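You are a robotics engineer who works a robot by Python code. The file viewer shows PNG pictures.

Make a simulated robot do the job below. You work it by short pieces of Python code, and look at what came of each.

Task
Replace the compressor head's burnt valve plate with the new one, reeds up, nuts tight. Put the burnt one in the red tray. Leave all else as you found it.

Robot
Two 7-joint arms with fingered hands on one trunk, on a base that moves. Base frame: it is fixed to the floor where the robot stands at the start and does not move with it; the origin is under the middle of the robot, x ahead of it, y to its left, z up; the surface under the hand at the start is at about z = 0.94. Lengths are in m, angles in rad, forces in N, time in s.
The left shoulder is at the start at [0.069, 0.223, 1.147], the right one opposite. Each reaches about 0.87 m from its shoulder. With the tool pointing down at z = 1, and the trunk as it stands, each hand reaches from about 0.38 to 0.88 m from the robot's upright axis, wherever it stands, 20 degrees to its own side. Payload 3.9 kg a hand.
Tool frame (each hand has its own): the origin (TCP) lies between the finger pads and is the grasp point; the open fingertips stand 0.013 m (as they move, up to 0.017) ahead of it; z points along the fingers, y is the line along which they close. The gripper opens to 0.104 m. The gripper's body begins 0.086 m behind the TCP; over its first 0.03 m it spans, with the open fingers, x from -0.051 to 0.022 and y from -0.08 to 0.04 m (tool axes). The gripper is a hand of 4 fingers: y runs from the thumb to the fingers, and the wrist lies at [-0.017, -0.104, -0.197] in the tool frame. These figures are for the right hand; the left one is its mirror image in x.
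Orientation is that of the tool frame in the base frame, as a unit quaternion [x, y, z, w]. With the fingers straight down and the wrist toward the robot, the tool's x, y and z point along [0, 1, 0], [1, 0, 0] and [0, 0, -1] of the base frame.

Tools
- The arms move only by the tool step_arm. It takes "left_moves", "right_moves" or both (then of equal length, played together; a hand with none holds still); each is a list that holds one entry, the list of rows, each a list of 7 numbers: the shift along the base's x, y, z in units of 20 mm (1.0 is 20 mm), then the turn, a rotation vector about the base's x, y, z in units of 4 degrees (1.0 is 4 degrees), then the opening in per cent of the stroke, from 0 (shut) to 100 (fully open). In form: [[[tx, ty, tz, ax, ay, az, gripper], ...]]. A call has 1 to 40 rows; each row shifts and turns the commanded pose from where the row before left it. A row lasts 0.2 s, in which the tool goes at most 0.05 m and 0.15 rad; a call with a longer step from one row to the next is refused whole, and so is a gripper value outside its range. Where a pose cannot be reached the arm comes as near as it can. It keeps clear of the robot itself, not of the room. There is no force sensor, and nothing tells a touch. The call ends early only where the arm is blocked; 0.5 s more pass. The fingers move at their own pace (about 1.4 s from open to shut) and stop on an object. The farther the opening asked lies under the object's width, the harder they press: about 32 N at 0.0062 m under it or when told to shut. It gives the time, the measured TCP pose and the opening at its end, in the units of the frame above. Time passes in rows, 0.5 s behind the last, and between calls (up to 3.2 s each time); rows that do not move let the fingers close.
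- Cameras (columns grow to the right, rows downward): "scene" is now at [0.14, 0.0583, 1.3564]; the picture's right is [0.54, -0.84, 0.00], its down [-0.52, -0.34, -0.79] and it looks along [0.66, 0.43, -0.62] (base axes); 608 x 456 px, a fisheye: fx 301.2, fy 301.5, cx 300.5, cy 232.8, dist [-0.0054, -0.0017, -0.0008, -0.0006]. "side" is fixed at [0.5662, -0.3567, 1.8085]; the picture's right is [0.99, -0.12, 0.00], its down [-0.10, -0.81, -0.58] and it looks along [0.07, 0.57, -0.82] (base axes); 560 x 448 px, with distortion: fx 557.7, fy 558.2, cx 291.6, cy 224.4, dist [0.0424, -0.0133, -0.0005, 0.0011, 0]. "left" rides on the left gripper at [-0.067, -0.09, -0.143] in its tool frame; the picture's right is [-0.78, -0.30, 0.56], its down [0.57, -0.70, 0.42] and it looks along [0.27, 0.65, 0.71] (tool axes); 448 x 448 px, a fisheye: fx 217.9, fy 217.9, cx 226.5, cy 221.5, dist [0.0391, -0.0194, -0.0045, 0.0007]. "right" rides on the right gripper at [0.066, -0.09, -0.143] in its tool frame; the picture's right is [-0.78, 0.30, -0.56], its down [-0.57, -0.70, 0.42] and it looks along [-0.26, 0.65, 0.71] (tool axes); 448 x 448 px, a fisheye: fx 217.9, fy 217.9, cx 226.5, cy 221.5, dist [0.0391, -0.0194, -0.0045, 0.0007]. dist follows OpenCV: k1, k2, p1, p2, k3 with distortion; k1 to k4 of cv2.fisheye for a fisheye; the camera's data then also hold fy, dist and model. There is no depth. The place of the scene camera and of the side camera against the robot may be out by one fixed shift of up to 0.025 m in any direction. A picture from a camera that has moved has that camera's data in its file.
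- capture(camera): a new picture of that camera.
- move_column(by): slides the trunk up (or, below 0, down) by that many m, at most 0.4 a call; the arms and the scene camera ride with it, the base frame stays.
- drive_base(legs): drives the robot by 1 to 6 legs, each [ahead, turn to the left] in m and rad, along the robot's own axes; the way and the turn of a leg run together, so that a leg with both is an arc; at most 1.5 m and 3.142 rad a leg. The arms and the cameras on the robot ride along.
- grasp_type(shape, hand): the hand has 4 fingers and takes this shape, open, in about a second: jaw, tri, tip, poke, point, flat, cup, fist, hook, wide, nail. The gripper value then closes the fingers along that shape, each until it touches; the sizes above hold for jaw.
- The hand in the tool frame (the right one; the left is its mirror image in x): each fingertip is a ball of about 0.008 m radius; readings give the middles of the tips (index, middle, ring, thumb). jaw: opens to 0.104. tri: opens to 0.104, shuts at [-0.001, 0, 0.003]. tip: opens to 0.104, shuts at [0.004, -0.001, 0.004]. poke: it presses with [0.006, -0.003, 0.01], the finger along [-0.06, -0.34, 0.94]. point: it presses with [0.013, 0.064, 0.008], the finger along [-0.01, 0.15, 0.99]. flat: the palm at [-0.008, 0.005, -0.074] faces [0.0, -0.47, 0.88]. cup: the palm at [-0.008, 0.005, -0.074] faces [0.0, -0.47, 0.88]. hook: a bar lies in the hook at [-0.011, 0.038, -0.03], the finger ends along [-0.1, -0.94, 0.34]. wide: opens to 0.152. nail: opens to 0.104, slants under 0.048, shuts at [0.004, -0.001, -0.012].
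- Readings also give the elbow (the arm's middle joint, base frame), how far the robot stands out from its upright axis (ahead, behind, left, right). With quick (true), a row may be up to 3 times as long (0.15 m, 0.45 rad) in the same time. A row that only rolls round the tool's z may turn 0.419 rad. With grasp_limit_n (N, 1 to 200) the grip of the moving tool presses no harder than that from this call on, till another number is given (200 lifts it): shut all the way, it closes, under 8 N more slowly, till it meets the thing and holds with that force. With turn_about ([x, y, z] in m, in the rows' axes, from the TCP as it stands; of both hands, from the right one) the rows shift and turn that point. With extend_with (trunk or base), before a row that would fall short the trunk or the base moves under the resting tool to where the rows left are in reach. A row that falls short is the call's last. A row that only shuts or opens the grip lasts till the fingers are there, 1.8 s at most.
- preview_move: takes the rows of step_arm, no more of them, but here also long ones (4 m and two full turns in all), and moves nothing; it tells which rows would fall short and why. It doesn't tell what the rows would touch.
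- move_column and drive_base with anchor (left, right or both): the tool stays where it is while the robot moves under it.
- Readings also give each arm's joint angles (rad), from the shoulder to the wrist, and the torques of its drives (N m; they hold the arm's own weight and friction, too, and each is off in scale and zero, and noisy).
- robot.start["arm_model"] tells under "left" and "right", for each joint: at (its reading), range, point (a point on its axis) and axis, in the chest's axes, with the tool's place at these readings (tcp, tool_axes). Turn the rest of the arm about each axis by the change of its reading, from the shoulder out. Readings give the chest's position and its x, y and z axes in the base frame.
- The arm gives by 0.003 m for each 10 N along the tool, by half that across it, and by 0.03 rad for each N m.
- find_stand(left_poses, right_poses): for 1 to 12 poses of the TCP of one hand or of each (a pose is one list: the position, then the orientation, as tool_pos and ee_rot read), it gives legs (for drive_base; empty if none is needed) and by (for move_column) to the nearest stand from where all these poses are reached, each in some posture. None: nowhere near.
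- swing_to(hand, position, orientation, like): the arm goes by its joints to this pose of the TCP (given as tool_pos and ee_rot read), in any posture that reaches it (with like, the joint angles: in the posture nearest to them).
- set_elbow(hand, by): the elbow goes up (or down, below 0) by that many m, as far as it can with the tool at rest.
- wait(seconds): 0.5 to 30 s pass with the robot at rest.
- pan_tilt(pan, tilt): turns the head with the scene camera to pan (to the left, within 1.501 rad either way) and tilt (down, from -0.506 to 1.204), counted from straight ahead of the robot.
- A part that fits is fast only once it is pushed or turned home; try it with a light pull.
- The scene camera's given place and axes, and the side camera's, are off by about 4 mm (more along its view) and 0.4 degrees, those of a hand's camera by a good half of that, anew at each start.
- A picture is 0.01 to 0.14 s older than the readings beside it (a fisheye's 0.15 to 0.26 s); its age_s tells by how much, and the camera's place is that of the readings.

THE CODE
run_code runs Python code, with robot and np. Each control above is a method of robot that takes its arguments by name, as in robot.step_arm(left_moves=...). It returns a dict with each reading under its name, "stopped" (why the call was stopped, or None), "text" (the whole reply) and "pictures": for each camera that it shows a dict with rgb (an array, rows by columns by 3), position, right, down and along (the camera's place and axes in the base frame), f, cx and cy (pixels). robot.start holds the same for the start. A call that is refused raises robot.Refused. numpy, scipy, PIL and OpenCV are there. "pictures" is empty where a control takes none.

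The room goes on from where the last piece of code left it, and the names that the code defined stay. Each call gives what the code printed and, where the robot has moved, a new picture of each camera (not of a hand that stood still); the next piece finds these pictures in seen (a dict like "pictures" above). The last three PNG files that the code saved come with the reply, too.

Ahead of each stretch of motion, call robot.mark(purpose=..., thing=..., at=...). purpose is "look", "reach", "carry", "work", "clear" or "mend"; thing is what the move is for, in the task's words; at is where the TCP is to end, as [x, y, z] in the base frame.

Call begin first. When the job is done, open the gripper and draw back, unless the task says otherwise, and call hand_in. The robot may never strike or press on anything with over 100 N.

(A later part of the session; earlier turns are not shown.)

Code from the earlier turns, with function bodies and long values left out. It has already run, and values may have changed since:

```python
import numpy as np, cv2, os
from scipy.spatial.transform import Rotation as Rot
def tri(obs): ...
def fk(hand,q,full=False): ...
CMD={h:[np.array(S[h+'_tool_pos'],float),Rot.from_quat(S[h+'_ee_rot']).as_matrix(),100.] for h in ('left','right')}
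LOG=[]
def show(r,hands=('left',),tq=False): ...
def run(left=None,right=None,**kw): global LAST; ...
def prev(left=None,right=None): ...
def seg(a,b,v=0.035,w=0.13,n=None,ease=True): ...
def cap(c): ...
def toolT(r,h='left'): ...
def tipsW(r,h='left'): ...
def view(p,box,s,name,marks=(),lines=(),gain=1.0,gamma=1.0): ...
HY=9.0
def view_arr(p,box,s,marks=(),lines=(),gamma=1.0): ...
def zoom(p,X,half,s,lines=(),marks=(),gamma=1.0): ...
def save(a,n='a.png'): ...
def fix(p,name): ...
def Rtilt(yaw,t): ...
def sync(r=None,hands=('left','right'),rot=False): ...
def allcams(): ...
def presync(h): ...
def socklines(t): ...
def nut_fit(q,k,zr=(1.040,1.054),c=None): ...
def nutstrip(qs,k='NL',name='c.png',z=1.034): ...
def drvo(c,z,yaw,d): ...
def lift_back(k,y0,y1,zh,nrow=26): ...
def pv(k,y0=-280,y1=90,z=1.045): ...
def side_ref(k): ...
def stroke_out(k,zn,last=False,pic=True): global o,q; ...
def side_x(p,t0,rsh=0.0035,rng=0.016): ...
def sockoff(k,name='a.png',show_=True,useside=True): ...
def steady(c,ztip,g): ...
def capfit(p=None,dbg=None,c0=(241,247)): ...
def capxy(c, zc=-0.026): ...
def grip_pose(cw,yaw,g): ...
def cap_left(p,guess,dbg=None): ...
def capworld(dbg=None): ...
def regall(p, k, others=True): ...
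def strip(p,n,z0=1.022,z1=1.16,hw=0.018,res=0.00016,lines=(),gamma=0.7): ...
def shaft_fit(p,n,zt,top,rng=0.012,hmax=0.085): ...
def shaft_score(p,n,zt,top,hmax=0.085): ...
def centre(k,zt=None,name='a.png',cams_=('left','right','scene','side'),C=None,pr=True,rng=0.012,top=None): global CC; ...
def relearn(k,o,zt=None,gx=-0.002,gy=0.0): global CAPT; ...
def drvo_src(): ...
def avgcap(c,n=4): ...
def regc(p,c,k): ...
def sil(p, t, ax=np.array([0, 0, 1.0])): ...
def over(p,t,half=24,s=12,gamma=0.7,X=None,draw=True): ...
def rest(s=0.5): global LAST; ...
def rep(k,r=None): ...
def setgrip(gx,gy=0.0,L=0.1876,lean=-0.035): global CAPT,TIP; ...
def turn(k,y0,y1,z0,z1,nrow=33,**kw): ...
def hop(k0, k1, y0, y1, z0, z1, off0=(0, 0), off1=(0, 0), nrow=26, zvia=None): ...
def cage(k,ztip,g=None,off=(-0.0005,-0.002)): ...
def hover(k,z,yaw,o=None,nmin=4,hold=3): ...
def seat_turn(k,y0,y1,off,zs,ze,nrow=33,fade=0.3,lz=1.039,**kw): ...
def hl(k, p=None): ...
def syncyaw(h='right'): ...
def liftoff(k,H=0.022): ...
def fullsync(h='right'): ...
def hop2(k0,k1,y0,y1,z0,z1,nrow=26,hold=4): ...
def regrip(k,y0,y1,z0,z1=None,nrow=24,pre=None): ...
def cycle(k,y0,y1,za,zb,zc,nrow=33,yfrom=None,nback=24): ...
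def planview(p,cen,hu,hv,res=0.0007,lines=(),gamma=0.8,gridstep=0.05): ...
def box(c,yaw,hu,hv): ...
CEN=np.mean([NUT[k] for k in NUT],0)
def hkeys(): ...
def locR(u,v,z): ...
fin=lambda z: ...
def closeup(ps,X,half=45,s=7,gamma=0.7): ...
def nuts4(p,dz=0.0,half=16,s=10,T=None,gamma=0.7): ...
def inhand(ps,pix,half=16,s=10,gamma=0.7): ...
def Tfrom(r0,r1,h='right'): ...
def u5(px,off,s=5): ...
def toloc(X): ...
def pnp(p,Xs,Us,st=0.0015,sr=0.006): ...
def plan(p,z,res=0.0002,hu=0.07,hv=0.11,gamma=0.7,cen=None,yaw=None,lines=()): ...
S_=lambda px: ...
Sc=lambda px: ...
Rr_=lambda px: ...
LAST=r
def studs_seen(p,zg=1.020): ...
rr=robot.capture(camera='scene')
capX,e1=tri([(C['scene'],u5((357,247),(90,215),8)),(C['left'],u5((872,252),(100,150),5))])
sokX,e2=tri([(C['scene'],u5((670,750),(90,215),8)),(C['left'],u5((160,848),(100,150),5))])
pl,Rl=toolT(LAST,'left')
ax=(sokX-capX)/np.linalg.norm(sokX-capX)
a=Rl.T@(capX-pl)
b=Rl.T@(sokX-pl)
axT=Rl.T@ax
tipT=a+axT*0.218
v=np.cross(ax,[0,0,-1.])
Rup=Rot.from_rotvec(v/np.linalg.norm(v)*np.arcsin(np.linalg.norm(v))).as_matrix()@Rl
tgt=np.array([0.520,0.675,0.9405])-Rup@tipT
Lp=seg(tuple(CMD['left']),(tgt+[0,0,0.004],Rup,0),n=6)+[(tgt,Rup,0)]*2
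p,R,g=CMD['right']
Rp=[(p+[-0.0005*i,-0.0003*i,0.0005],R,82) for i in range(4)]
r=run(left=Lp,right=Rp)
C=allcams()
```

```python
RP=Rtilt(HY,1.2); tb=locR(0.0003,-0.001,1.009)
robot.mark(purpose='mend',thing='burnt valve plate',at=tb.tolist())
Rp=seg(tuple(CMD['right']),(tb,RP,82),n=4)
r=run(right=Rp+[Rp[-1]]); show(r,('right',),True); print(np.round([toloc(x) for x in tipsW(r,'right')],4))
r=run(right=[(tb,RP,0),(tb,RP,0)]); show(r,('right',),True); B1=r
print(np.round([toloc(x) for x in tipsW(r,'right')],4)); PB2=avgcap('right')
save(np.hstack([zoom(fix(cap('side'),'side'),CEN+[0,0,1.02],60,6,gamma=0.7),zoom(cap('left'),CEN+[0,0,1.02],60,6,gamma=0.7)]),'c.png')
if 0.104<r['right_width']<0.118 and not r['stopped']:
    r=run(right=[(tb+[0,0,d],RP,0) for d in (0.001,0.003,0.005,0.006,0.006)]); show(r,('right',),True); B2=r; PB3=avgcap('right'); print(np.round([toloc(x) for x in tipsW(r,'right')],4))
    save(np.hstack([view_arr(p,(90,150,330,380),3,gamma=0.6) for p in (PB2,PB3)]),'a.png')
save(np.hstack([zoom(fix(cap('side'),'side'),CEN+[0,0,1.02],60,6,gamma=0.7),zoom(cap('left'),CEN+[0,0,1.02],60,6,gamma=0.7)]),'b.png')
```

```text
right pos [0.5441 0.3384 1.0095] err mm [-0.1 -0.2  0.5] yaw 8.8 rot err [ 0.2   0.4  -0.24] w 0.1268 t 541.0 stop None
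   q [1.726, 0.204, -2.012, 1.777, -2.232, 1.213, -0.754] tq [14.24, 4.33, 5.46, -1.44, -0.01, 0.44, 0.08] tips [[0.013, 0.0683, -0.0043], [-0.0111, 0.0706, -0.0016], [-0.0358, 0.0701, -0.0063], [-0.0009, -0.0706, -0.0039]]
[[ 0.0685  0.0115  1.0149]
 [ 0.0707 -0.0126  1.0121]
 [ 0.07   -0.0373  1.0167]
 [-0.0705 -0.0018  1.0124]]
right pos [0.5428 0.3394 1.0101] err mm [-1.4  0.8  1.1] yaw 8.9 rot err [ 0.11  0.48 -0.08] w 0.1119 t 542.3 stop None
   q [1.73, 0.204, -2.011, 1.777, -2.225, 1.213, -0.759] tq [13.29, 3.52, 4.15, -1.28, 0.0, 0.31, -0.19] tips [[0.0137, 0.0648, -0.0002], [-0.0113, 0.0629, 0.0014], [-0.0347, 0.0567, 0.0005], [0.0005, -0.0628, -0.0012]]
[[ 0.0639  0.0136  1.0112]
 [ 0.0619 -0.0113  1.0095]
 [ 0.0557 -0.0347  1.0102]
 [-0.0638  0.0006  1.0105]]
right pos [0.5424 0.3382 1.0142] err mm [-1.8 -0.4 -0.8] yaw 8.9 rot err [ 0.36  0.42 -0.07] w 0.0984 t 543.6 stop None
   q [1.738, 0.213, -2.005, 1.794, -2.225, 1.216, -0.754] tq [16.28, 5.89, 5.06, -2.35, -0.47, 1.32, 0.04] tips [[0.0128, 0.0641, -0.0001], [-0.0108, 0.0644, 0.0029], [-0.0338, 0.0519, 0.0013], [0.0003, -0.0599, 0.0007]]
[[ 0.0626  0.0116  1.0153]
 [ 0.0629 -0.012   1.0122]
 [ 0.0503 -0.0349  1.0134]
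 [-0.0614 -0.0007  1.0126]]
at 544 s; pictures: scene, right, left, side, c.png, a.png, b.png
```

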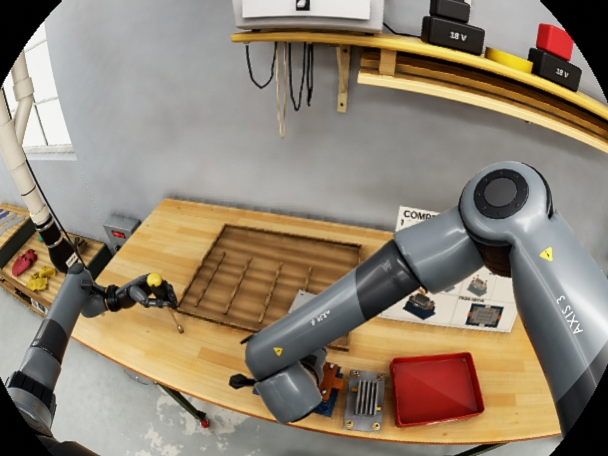

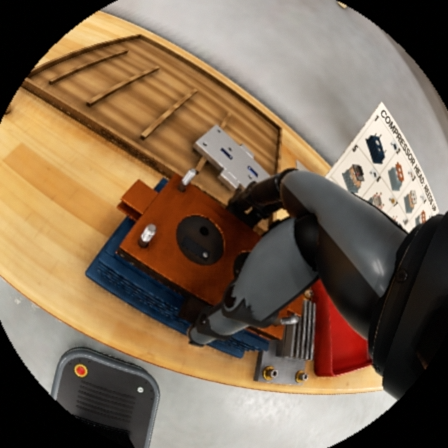

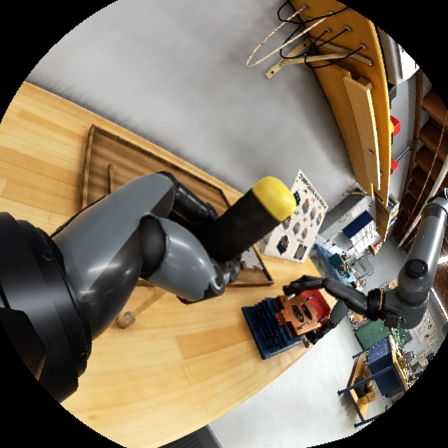

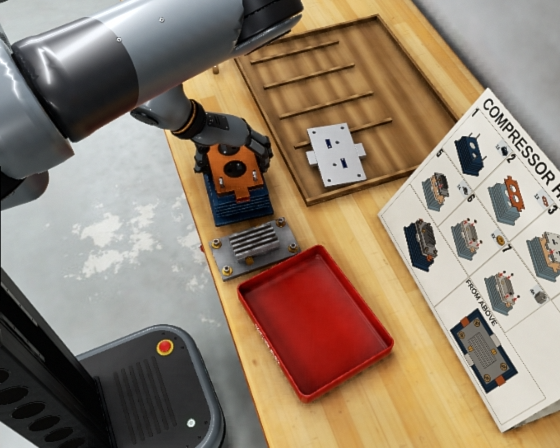

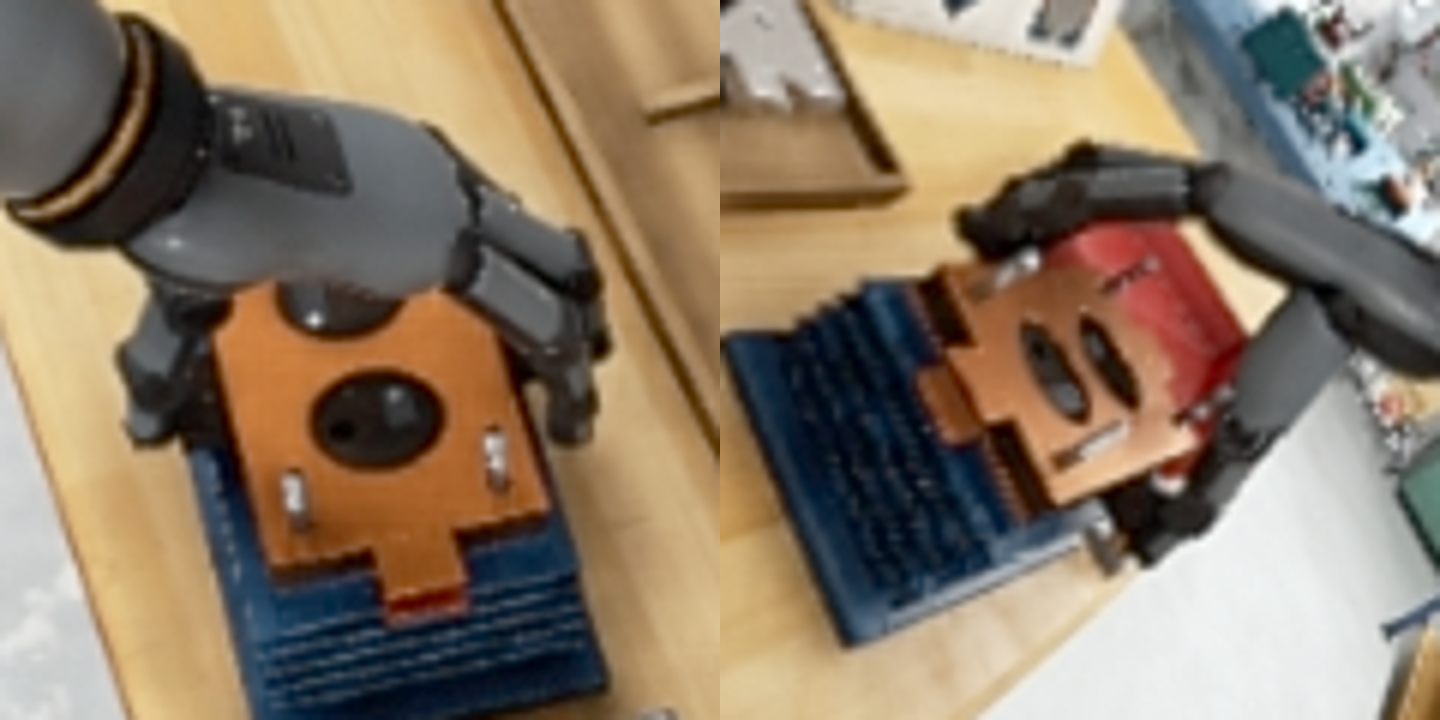

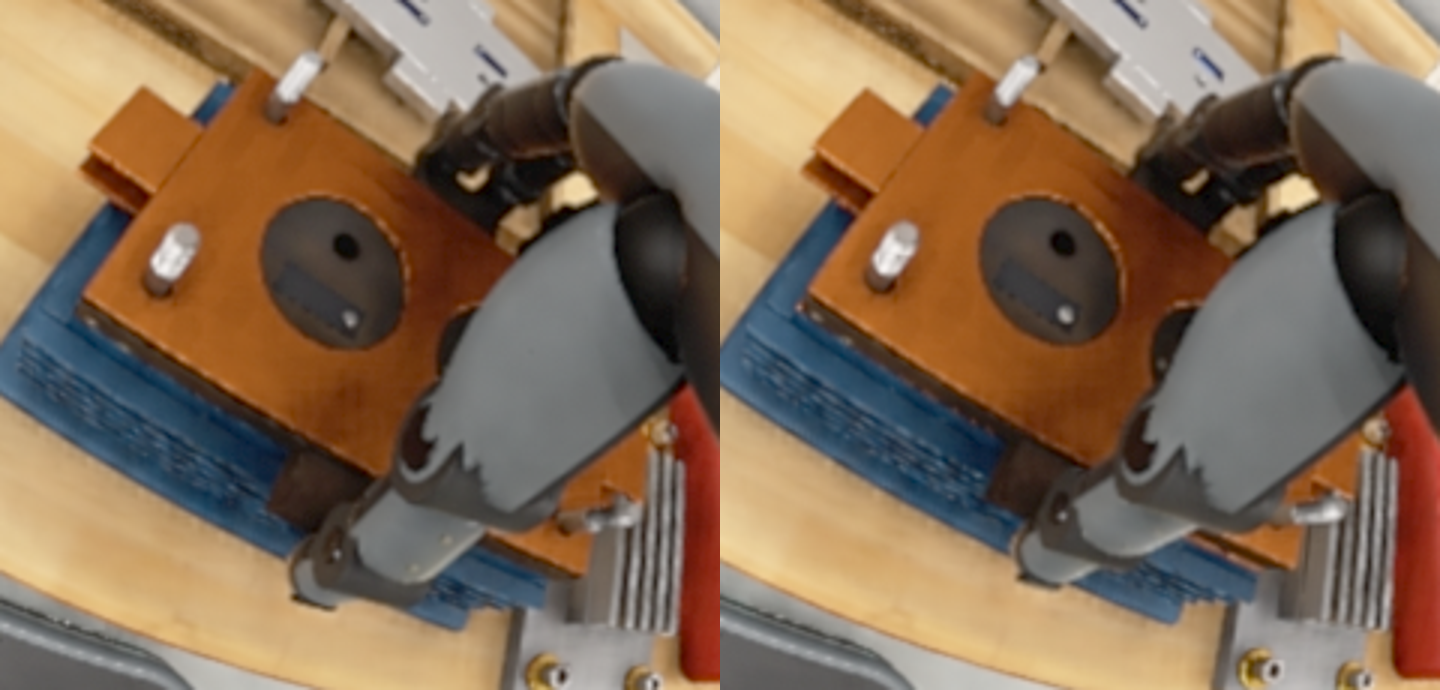

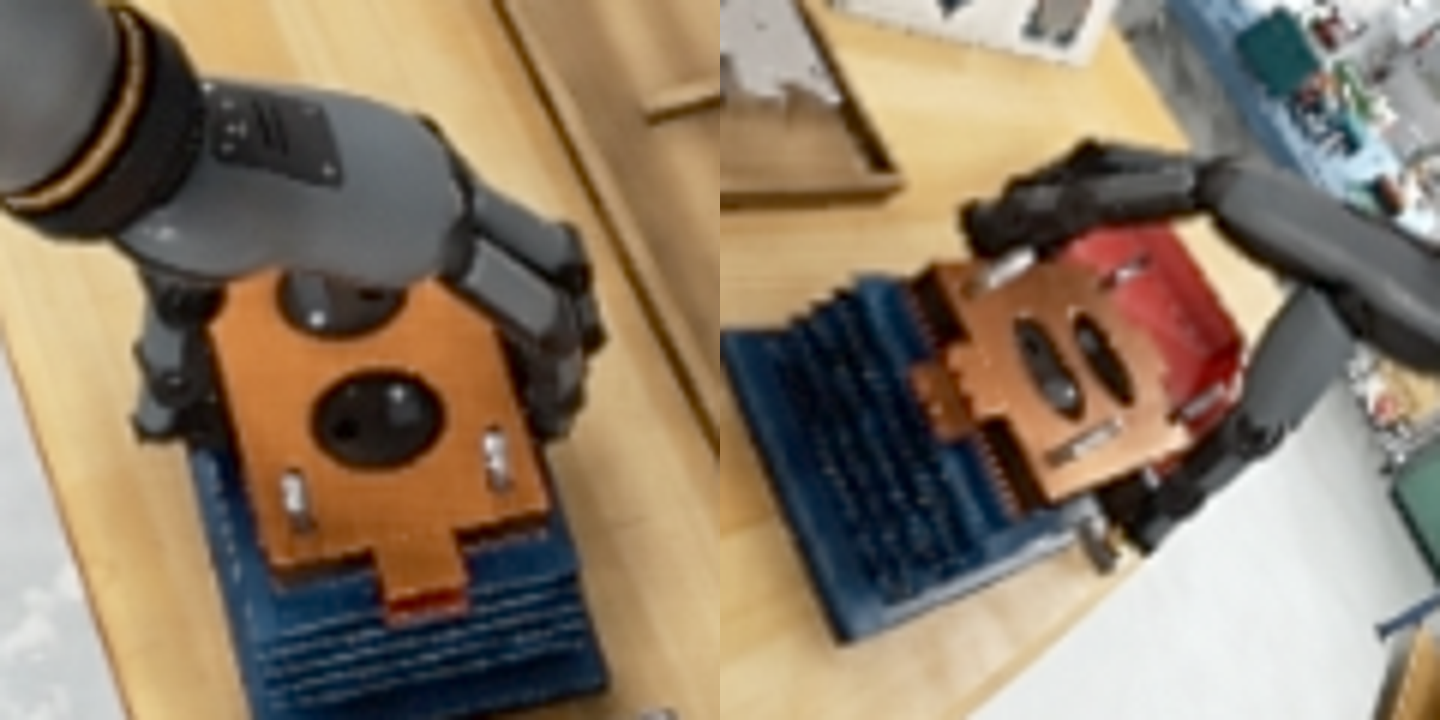

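```python
robot.mark(purpose='carry',thing='burnt valve plate',at=(tb+[0,0,0.04]).tolist())
r=run(right=[(tb+[0,0,d],RP,0) for d in (0.008,0.0105,0.013,0.013,0.013)]); show(r,('right',),True); B3=r; PB4=avgcap('right'); print(np.round([toloc(x) for x in tipsW(r,'right')],4))
save(np.hstack([view_arr(p,(90,150,330,380),3,gamma=0.6) for p in (PB3,PB4)]),'a.png')
save(np.hstack([zoom(fix(cap('side'),'side'),CEN+[0,0,1.02],60,6,gamma=0.7),zoom(cap('left'),CEN+[0,0,1.02],60,6,gamma=0.7)]),'b.png')
```

```text
right pos [0.5515 0.34   1.0274] err mm [7.3 1.4 5.4] yaw 8.6 rot err [ 0.23  1.14 -0.4 ] w 0.0893 t 545.1 stop None
   q [1.763, 0.251, -1.988, 1.803, -2.19, 1.201, -0.794] tq [6.97, -1.04, 4.15, 3.68, 1.75, -1.11, -0.38] tips [[0.0122, 0.0524, 0.003], [-0.0105, 0.0533, 0.0038], [-0.0328, 0.0437, 0.0005], [-0.0025, -0.0512, 0.0042]]
[[ 0.0602  0.0111  1.0246]
 [ 0.061  -0.0116  1.0236]
 [ 0.0512 -0.0338  1.0268]
 [-0.0435 -0.0028  1.0231]]
at 545 s; pictures: scene, right, side, a.png, b.png
```

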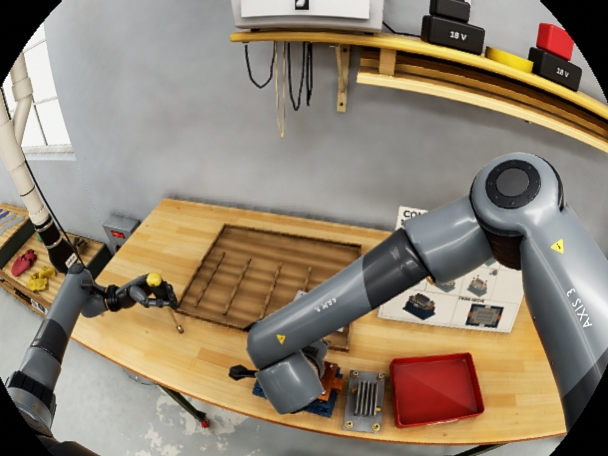

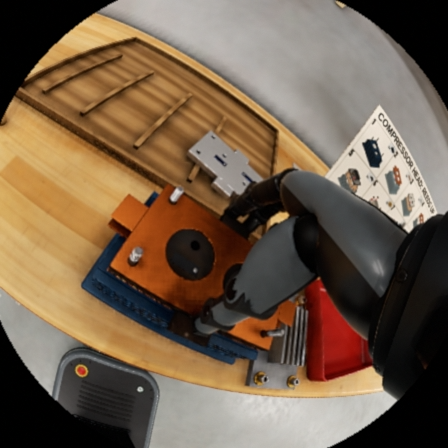

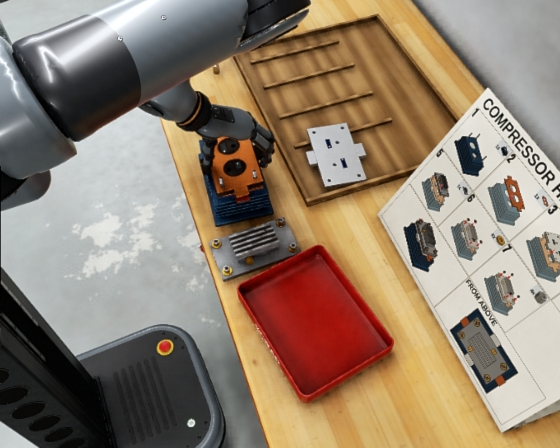

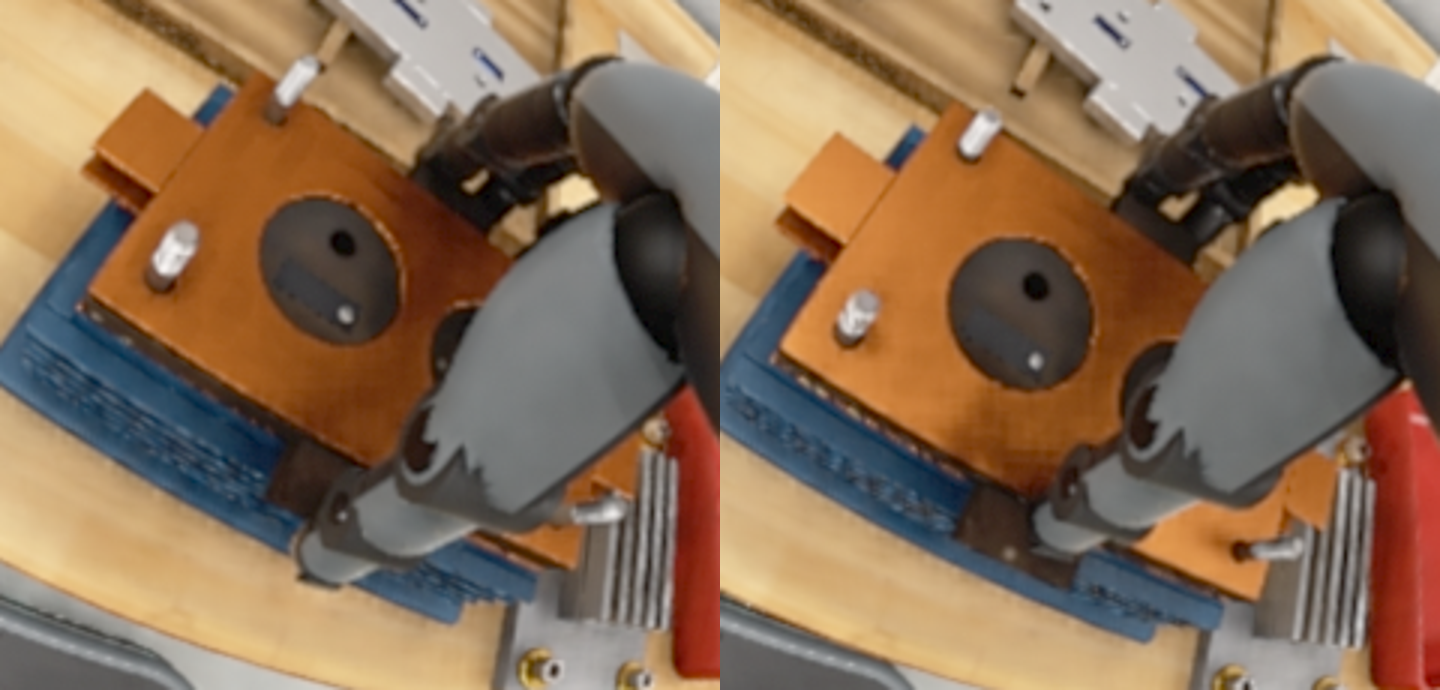

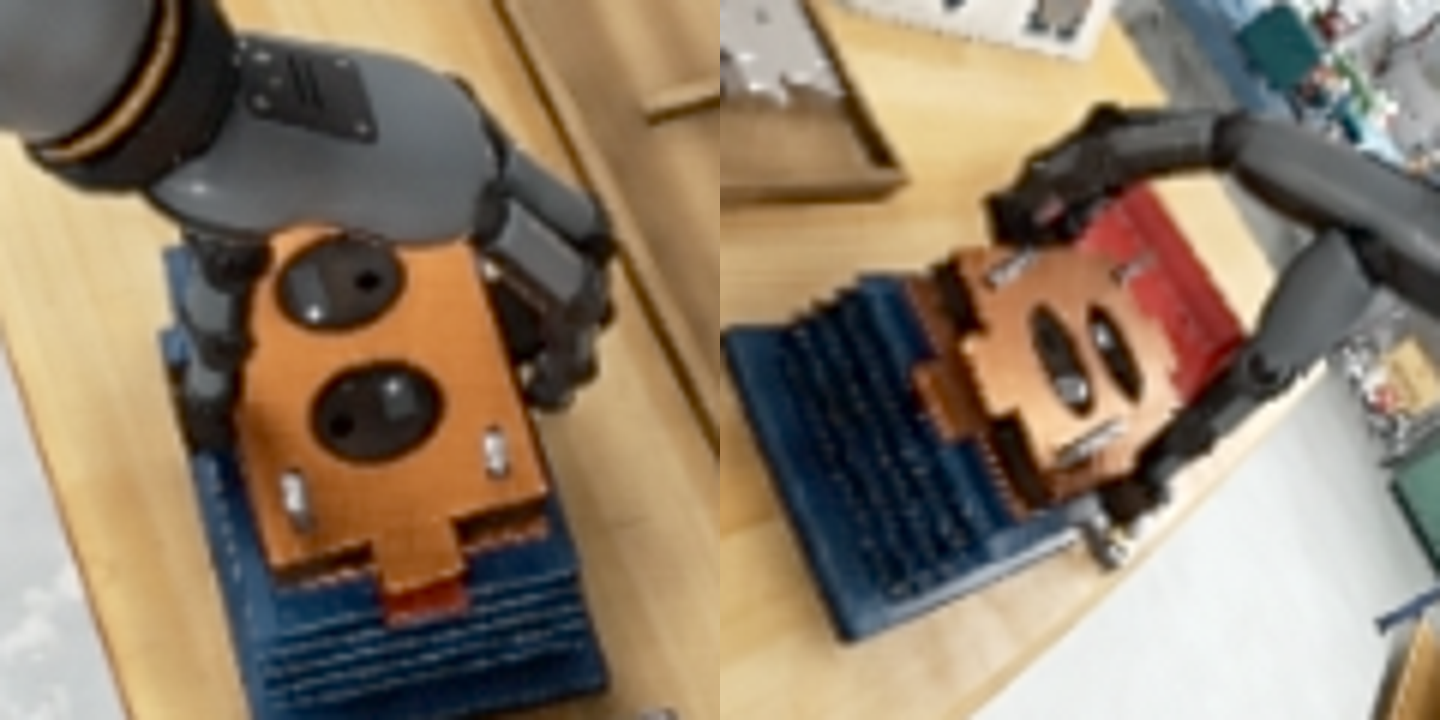

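```python
AM=robot.start['arm_model']
def Jw(r,h='right'):
    tcp,Rt,P_,A_=fk(h,r[h+'_joint angles'],True); Rc=np.array(r['chest axes']).T
    return np.array([np.r_[Rc@np.cross(a,tcp-p),Rc@a] for p,a in zip(P_,A_)])
def force(r,r0,h='right'):
    J=Jw(r,h); d=np.array(r[h+'_joint torques'])-np.array(r0[h+'_joint torques']); sig=np.array([1.0,1.0,.7,.7,.15,.15,.06])
    pr=np.diag([0,0,0,1/.15,1/.15,1/.15])[3:]
    x=np.linalg.lstsq(np.vstack([J/sig[:,None],pr]),np.r_[d/sig,0,0,0],rcond=None)[0]; return np.round(x,2),np.round(d,2),np.round(J[:,2],2)
byt={r_['clock']:r_ for r_ in LOG}
for a,b in ((517.0,513.3),(518.9,513.3),(526.6,528.5),(524.3,528.5),(535.2,533.7),(536.7,533.7),(542.3,541.0),(543.6,541.0),(545.1,541.0)):
    print(a,*force(byt[a],byt[b]))
```

```text
517.0 [ 0.3  -0.06  5.87 -0.04  0.01  0.05] [ 1.12  0.06  1.08 -1.14  0.02  0.7   0.01] [ 0.31  0.14  0.16 -0.07  0.02  0.1   0.01]
518.9 [ 0.13 -0.03  6.18 -0.02  0.03  0.03] [ 1.19  1.01  1.25 -0.82  0.11  0.68  0.02] [ 0.31  0.16  0.16 -0.08  0.02  0.1   0.01]
526.6 [-1.27  0.41 -9.53 -0.02 -0.01  0.06] [-2.99 -1.63 -0.34  0.74  0.05 -1.18 -0.16] [ 0.3   0.11  0.08 -0.02 -0.01  0.1   0.01]
524.3 [ 0.4  -0.11  3.01 -0.02 -0.02  0.03] [ 0.89  0.03  0.19 -0.25 -0.06  0.4  -0.02] [ 0.29  0.12  0.08 -0.02 -0.01  0.09  0.01]
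535.2 [ 0.03 -0.67 -4.25 -0.06 -0.03  0.16] [-1.35 -0.59 -1.29  0.81  0.1  -0.2  -0.26] [ 0.31  0.13  0.23 -0.05 -0.04  0.06  0.01]
536.7 [-7.6  -0.72 -9.2  -0.08 -0.06  0.18] [-5.47 -4.99 -0.63  4.31  1.37 -1.68 -0.4 ] [ 0.32  0.14  0.23 -0.06 -0.04  0.06  0.01]
542.3 [ 0.66 -0.4  -4.28 -0.09 -0.03  0.16] [-0.95 -0.81 -1.31  0.16  0.01 -0.13 -0.27] [ 0.31  0.13  0.22 -0.05 -0.04  0.07  0.01]
543.6 [ 2.87 -1.08  3.77 -0.02 -0.02  0.06] [ 2.04  1.56 -0.4  -0.91 -0.46  0.88 -0.04] [ 0.31  0.13  0.22 -0.05 -0.04  0.07  0.01]
545.1 [ -8.21  -2.77 -10.36  -0.06  -0.08   0.15] [-7.27 -5.37 -1.31  5.12  1.76 -1.55 -0.46] [ 0.32  0.14  0.23 -0.06 -0.04  0.06  0.01]
at 545 s; pictures: none, as the robot has not moved
```

```python
robot.mark(purpose='mend',thing='burnt valve plate',at=locR(0,-0.001,1.0055).tolist())
def go(left=None,right=None,**kw):
    r=run(left=left,right=right,**kw)
    if r['stopped']:
        sync(r,hands=[h for h,x in (('left',left),('right',right)) if x],rot=True)
    return r
_run=run
def run(left=None,right=None,**kw):
    import io,contextlib
    with contextlib.redirect_stdout(io.StringIO()): r=_run(left=left,right=right,**kw)
    if r['stopped']: print('STOPPED',r['stopped'])
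    return r
presync('right'); p,R,g=CMD['right']
r=go(right=[(p+[0,0,0.002],R,82)]); show(r,('right',),True)
if r['right_width']<0.12: r=go(right=[(CMD['right'][0],CMD['right'][1],82)]*2); show(r,('right',),True)
PB5=avgcap('right'); save(plan(PB5,1.020,lines=studs_seen(PB5)[:4]+studs_seen(PB5)[8:]),'a.png')
save(np.hstack([zoom(fix(cap('side'),'side'),CEN+[0,0,1.02],60,6,gamma=0.7),zoom(cap('left'),CEN+[0,0,1.02],60,6,gamma=0.7)]),'b.png')
```

```text
right pos [0.547  0.3385 1.0272] err mm [-2.1 -1.  -0.4] yaw 8.9 rot err [ 0.27  0.49 -0.07] w 0.0987 t 545.8 stop None
   q [1.763, 0.241, -1.991, 1.812, -2.203, 1.213, -0.777] tq [11.27, 1.89, 4.95, 1.02, 0.78, -0.4, -0.06] tips [[0.0121, 0.0589, 0.0024], [-0.0115, 0.059, 0.0027], [-0.0337, 0.0475, 0.0014], [-0.0024, -0.0534, 0.003]]
right pos [0.5447 0.3374 1.0239] err mm [-4.4 -2.1 -3.7] yaw 9.1 rot err [ 0.24 -0.08  0.09] w 0.1232 t 546.7 stop None
   q [1.759, 0.227, -1.997, 1.812, -2.213, 1.225, -0.763] tq [14.48, 4.28, 5.6, -1.47, -0.05, 0.52, 0.07] tips [[0.013, 0.0687, -0.0026], [-0.0111, 0.0696, -0.0014], [-0.0363, 0.0701, -0.0058], [0.0004, -0.0703, -0.0034]]
at 547 s; pictures: scene, right, left, side, a.png, b.png
```

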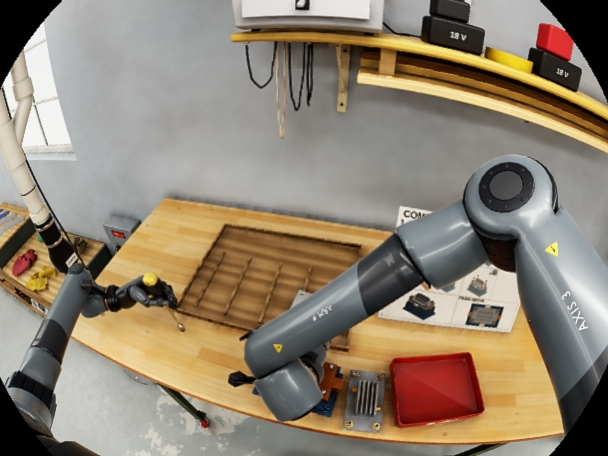

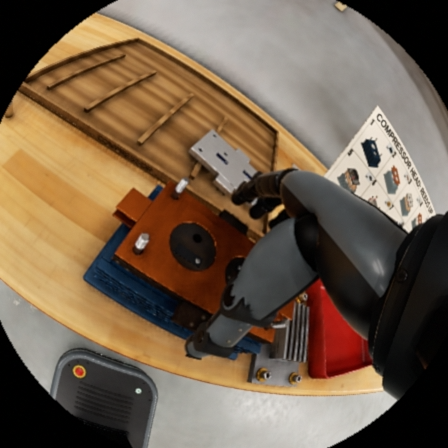

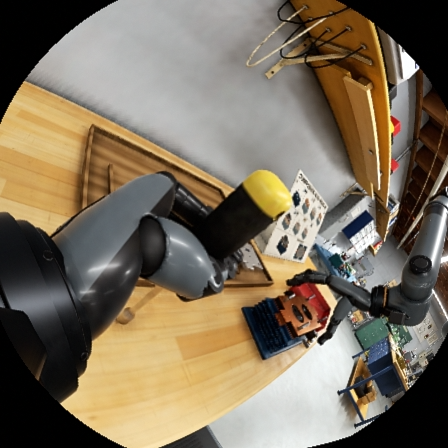

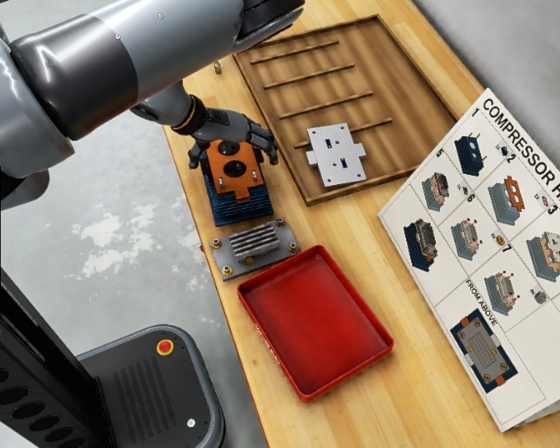

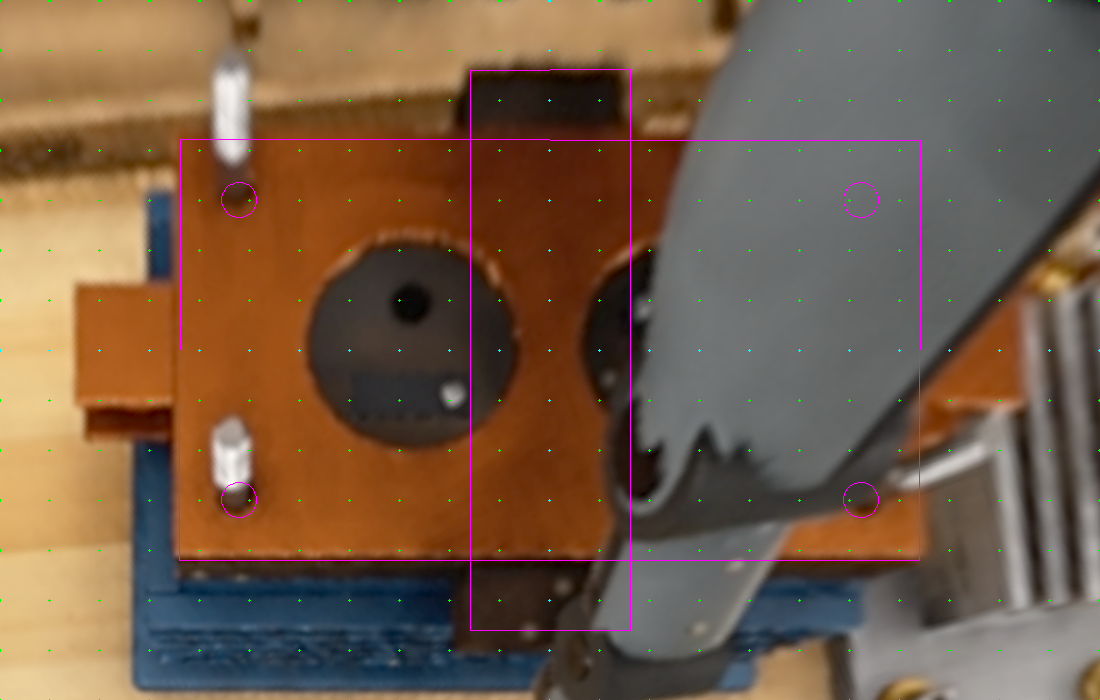

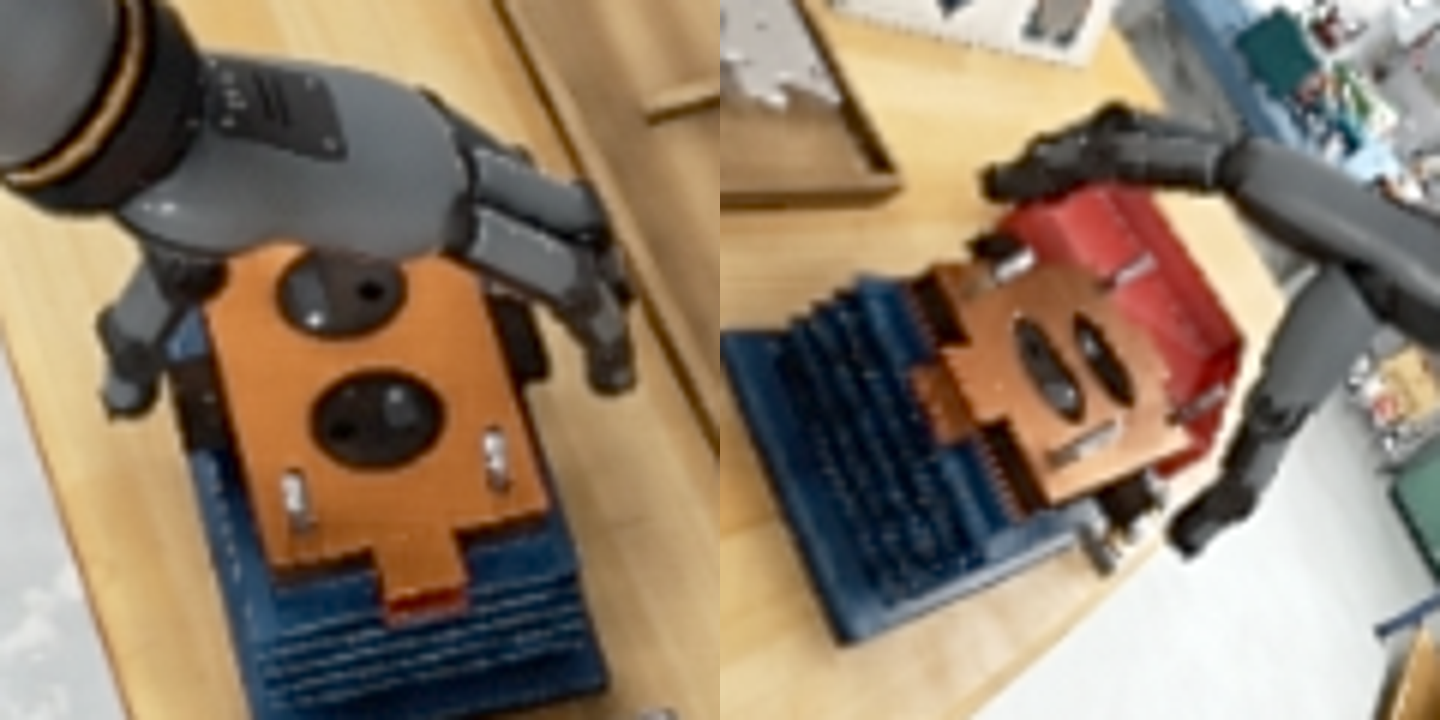

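```python
CMD['right']=[tb+[0,0,0.015],RP,82]
def presync(h): pass
tb=locR(0.0008,-0.0015,1.0050); WG=68
Rp=seg(tuple(CMD['right']),(tb,RP,82),n=4)
r=go(right=Rp+[Rp[-1]]); show(r,('right',)); F0=r
r=go(right=[(tb,RP,WG)]*3); show(r,('right',),True); B1=r; print(force(r,F0)[0])
print(np.round([toloc(x) for x in tipsW(r,'right')],4)); PB2=avgcap('right')
save(np.hstack([zoom(fix(cap('side'),'side'),CEN+[0,0,1.02],60,6,gamma=0.7),zoom(cap('left'),CEN+[0,0,1.02],60,6,gamma=0.7)]),'c.png')
if 0.104<r['right_width']<0.118 and not r['stopped']:
    r=go(right=[(tb+[0,0,d],RP,WG) for d in (0.002,0.005,0.008,0.010,0.010)]); show(r,('right',),True); B2=r; PB3=avgcap('right'); print(np.round([toloc(x) for x in tipsW(r,'right')],4)); print(force(r,F0)[0])
    save(np.hstack([view_arr(p,(90,150,330,380),3,gamma=0.6) for p in (PB2,PB3)]),'a.png')
save(np.hstack([zoom(fix(cap('side'),'side'),CEN+[0,0,1.02],60,6,gamma=0.7),zoom(cap('left'),CEN+[0,0,1.02],60,6,gamma=0.7)]),'b.png')
```

```text
right pos [0.5444 0.3364 1.0051] err mm [-0.4 -1.8  0.1] yaw 9.1 rot err [ 0.15 -0.01  0.08] w 0.123 t 548.2 stop None
right pos [0.5425 0.3366 1.0083] err mm [-2.3 -1.6  3.3] yaw 8.8 rot err [ 0.5  -0.3  -0.24] w 0.1083 t 549.5 stop None
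   q [1.723, 0.195, -2.018, 1.777, -2.246, 1.222, -0.737] tq [13.08, 4.09, 3.95, -1.39, -0.03, 0.34, -0.19] tips [[0.0127, 0.0674, -0.0011], [-0.0114, 0.0624, 0.0025], [-0.0337, 0.0551, 0.0002], [-0.0004, -0.0641, -0.0016]]
[ 1.07 -0.23 -5.87 -0.12 -0.01  0.18]
[[ 0.0657  0.0097  1.0114]
 [ 0.0607 -0.0143  1.0074]
 [ 0.0533 -0.0366  1.0094]
 [-0.0658 -0.0028  1.0081]]
right pos [0.5439 0.3373 1.0145] err mm [-0.9 -0.9 -0.5] yaw 9.0 rot err [ 0.34 -0.32  0.01] w 0.1082 t 551.0 stop None
   q [1.74, 0.208, -2.011, 1.794, -2.234, 1.223, -0.745] tq [15.39, 5.94, 5.6, -3.19, -0.38, 1.06, -0.04] tips [[0.0131, 0.0641, 0.0011], [-0.0106, 0.0644, 0.0036], [-0.0343, 0.0542, -0.0004], [0.0004, -0.0634, -0.0009]]
[[ 0.0639  0.0109  1.0152]
 [ 0.0643 -0.0128  1.0126]
 [ 0.054  -0.0365  1.0162]
 [-0.0636 -0.0018  1.0137]]
[ 2.42 -0.02  1.37 -0.13  0.03  0.1 ]
at 551 s; pictures: scene, right, side, c.png, a.png, b.png
```

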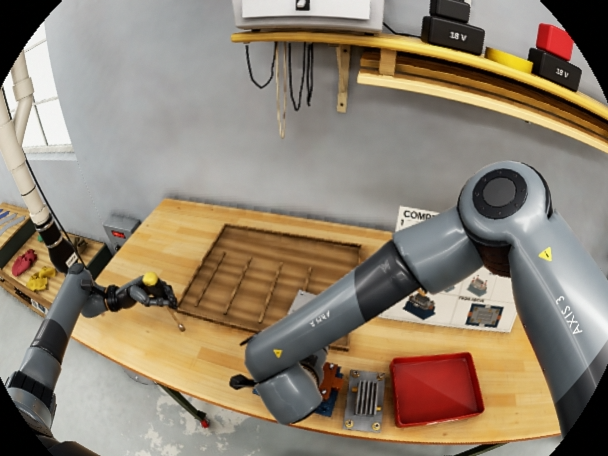

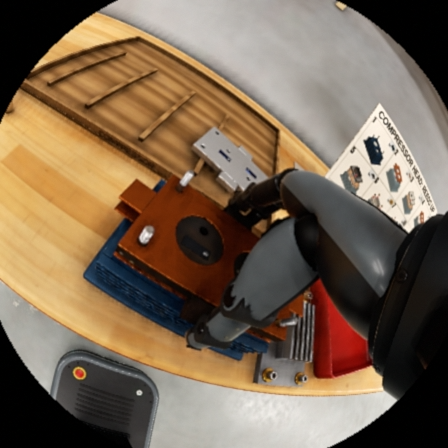

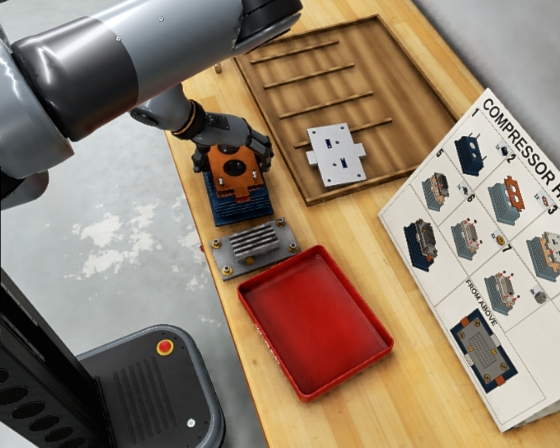

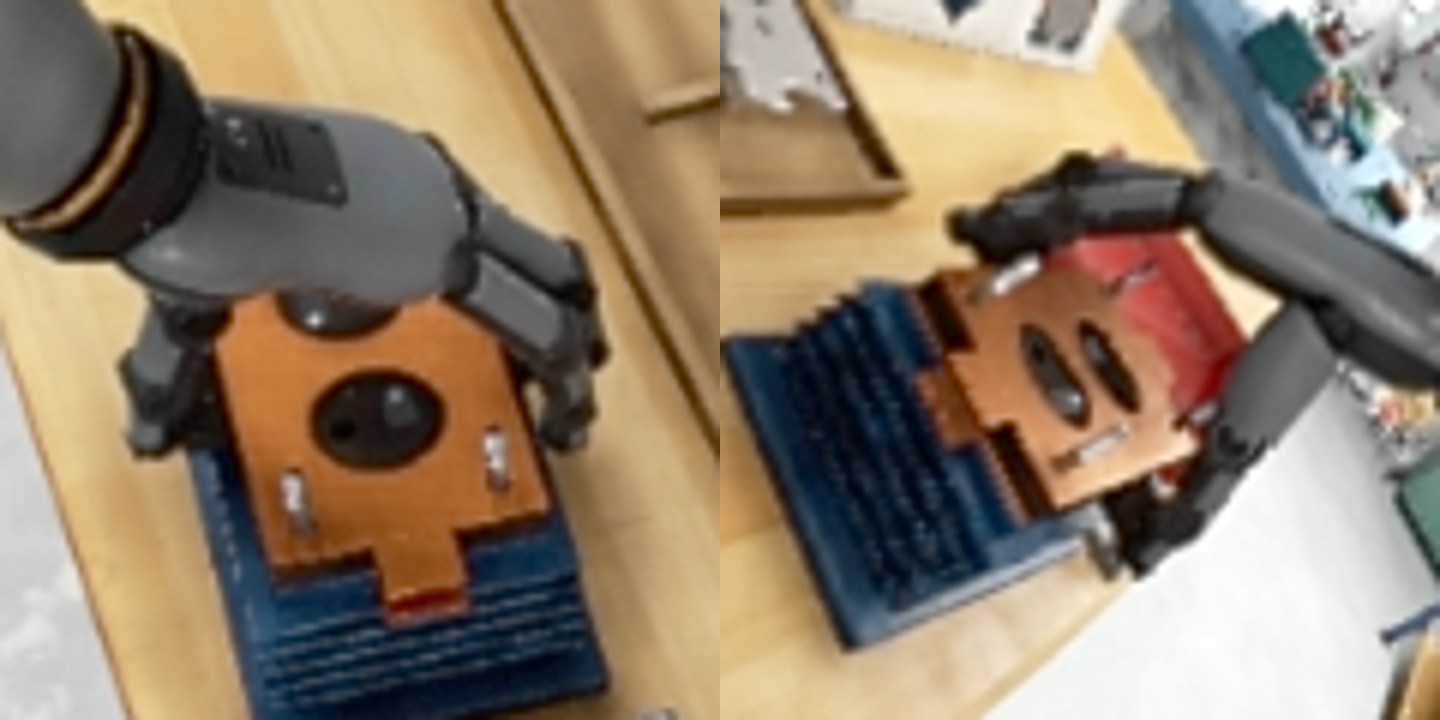

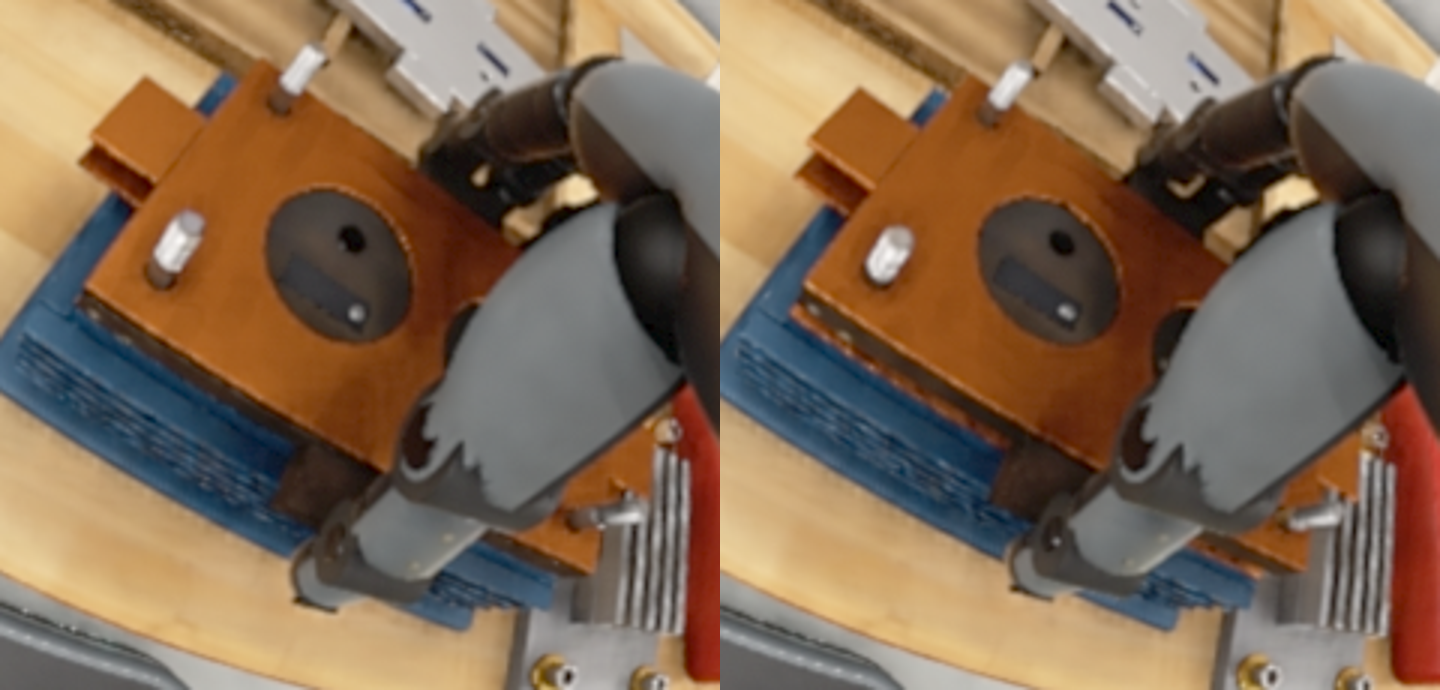

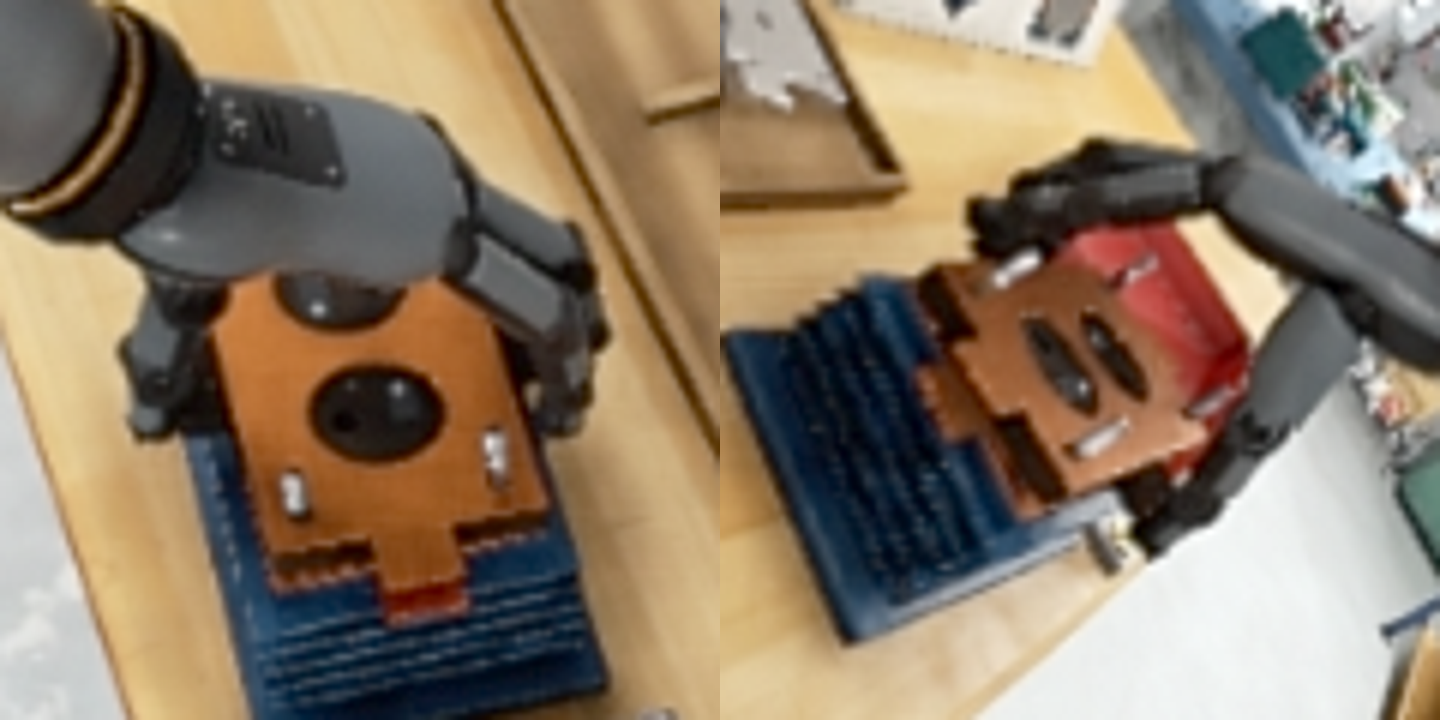

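```python
RP2=Rtilt(HY,3.8)
robot.mark(purpose='carry',thing='burnt valve plate',at=(tb+[0,0,0.05]).tolist())
Rp=seg(tuple(CMD['right']),(tb+[0,0,0.018],RP2,WG),n=5,ease=False)
r=go(right=Rp+[Rp[-1]]); show(r,('right',),True); B3=r; PB4=avgcap('right'); print(np.round([toloc(x) for x in tipsW(r,'right')],4)); print(force(r,F0)[0])
save(np.hstack([view_arr(p,(90,150,330,380),3,gamma=0.6) for p in (PB3,PB4)]),'a.png')
save(np.hstack([zoom(fix(cap('side'),'side'),CEN+[0,0,1.02],60,6,gamma=0.7),zoom(cap('left'),CEN+[0,0,1.02],60,6,gamma=0.7)]),'b.png')
```

```text
right pos [0.5419 0.338  1.0246] err mm [-2.9 -0.2  1.6] yaw 9.0 rot err [ 0.13 -0.34  0.01] w 0.0949 t 552.7 stop None
   q [1.765, 0.194, -2.004, 1.819, -2.243, 1.274, -0.717] tq [14.17, 6.87, 3.76, -2.48, -0.11, 0.73, 0.06] tips [[0.0109, 0.0487, 0.0042], [-0.0115, 0.052, 0.0041], [-0.0341, 0.0461, -0.0001], [-0.0001, -0.0636, -0.0001]]
[[ 0.0468  0.0097  1.024 ]
 [ 0.0501 -0.0127  1.0243]
 [ 0.0439 -0.0353  1.028 ]
 [-0.0655 -0.0013  1.0201]]
[ 3.28 -0.5  -4.28 -0.02  0.08 -0.  ]
at 553 s; pictures: scene, right, side, a.png, b.png
```

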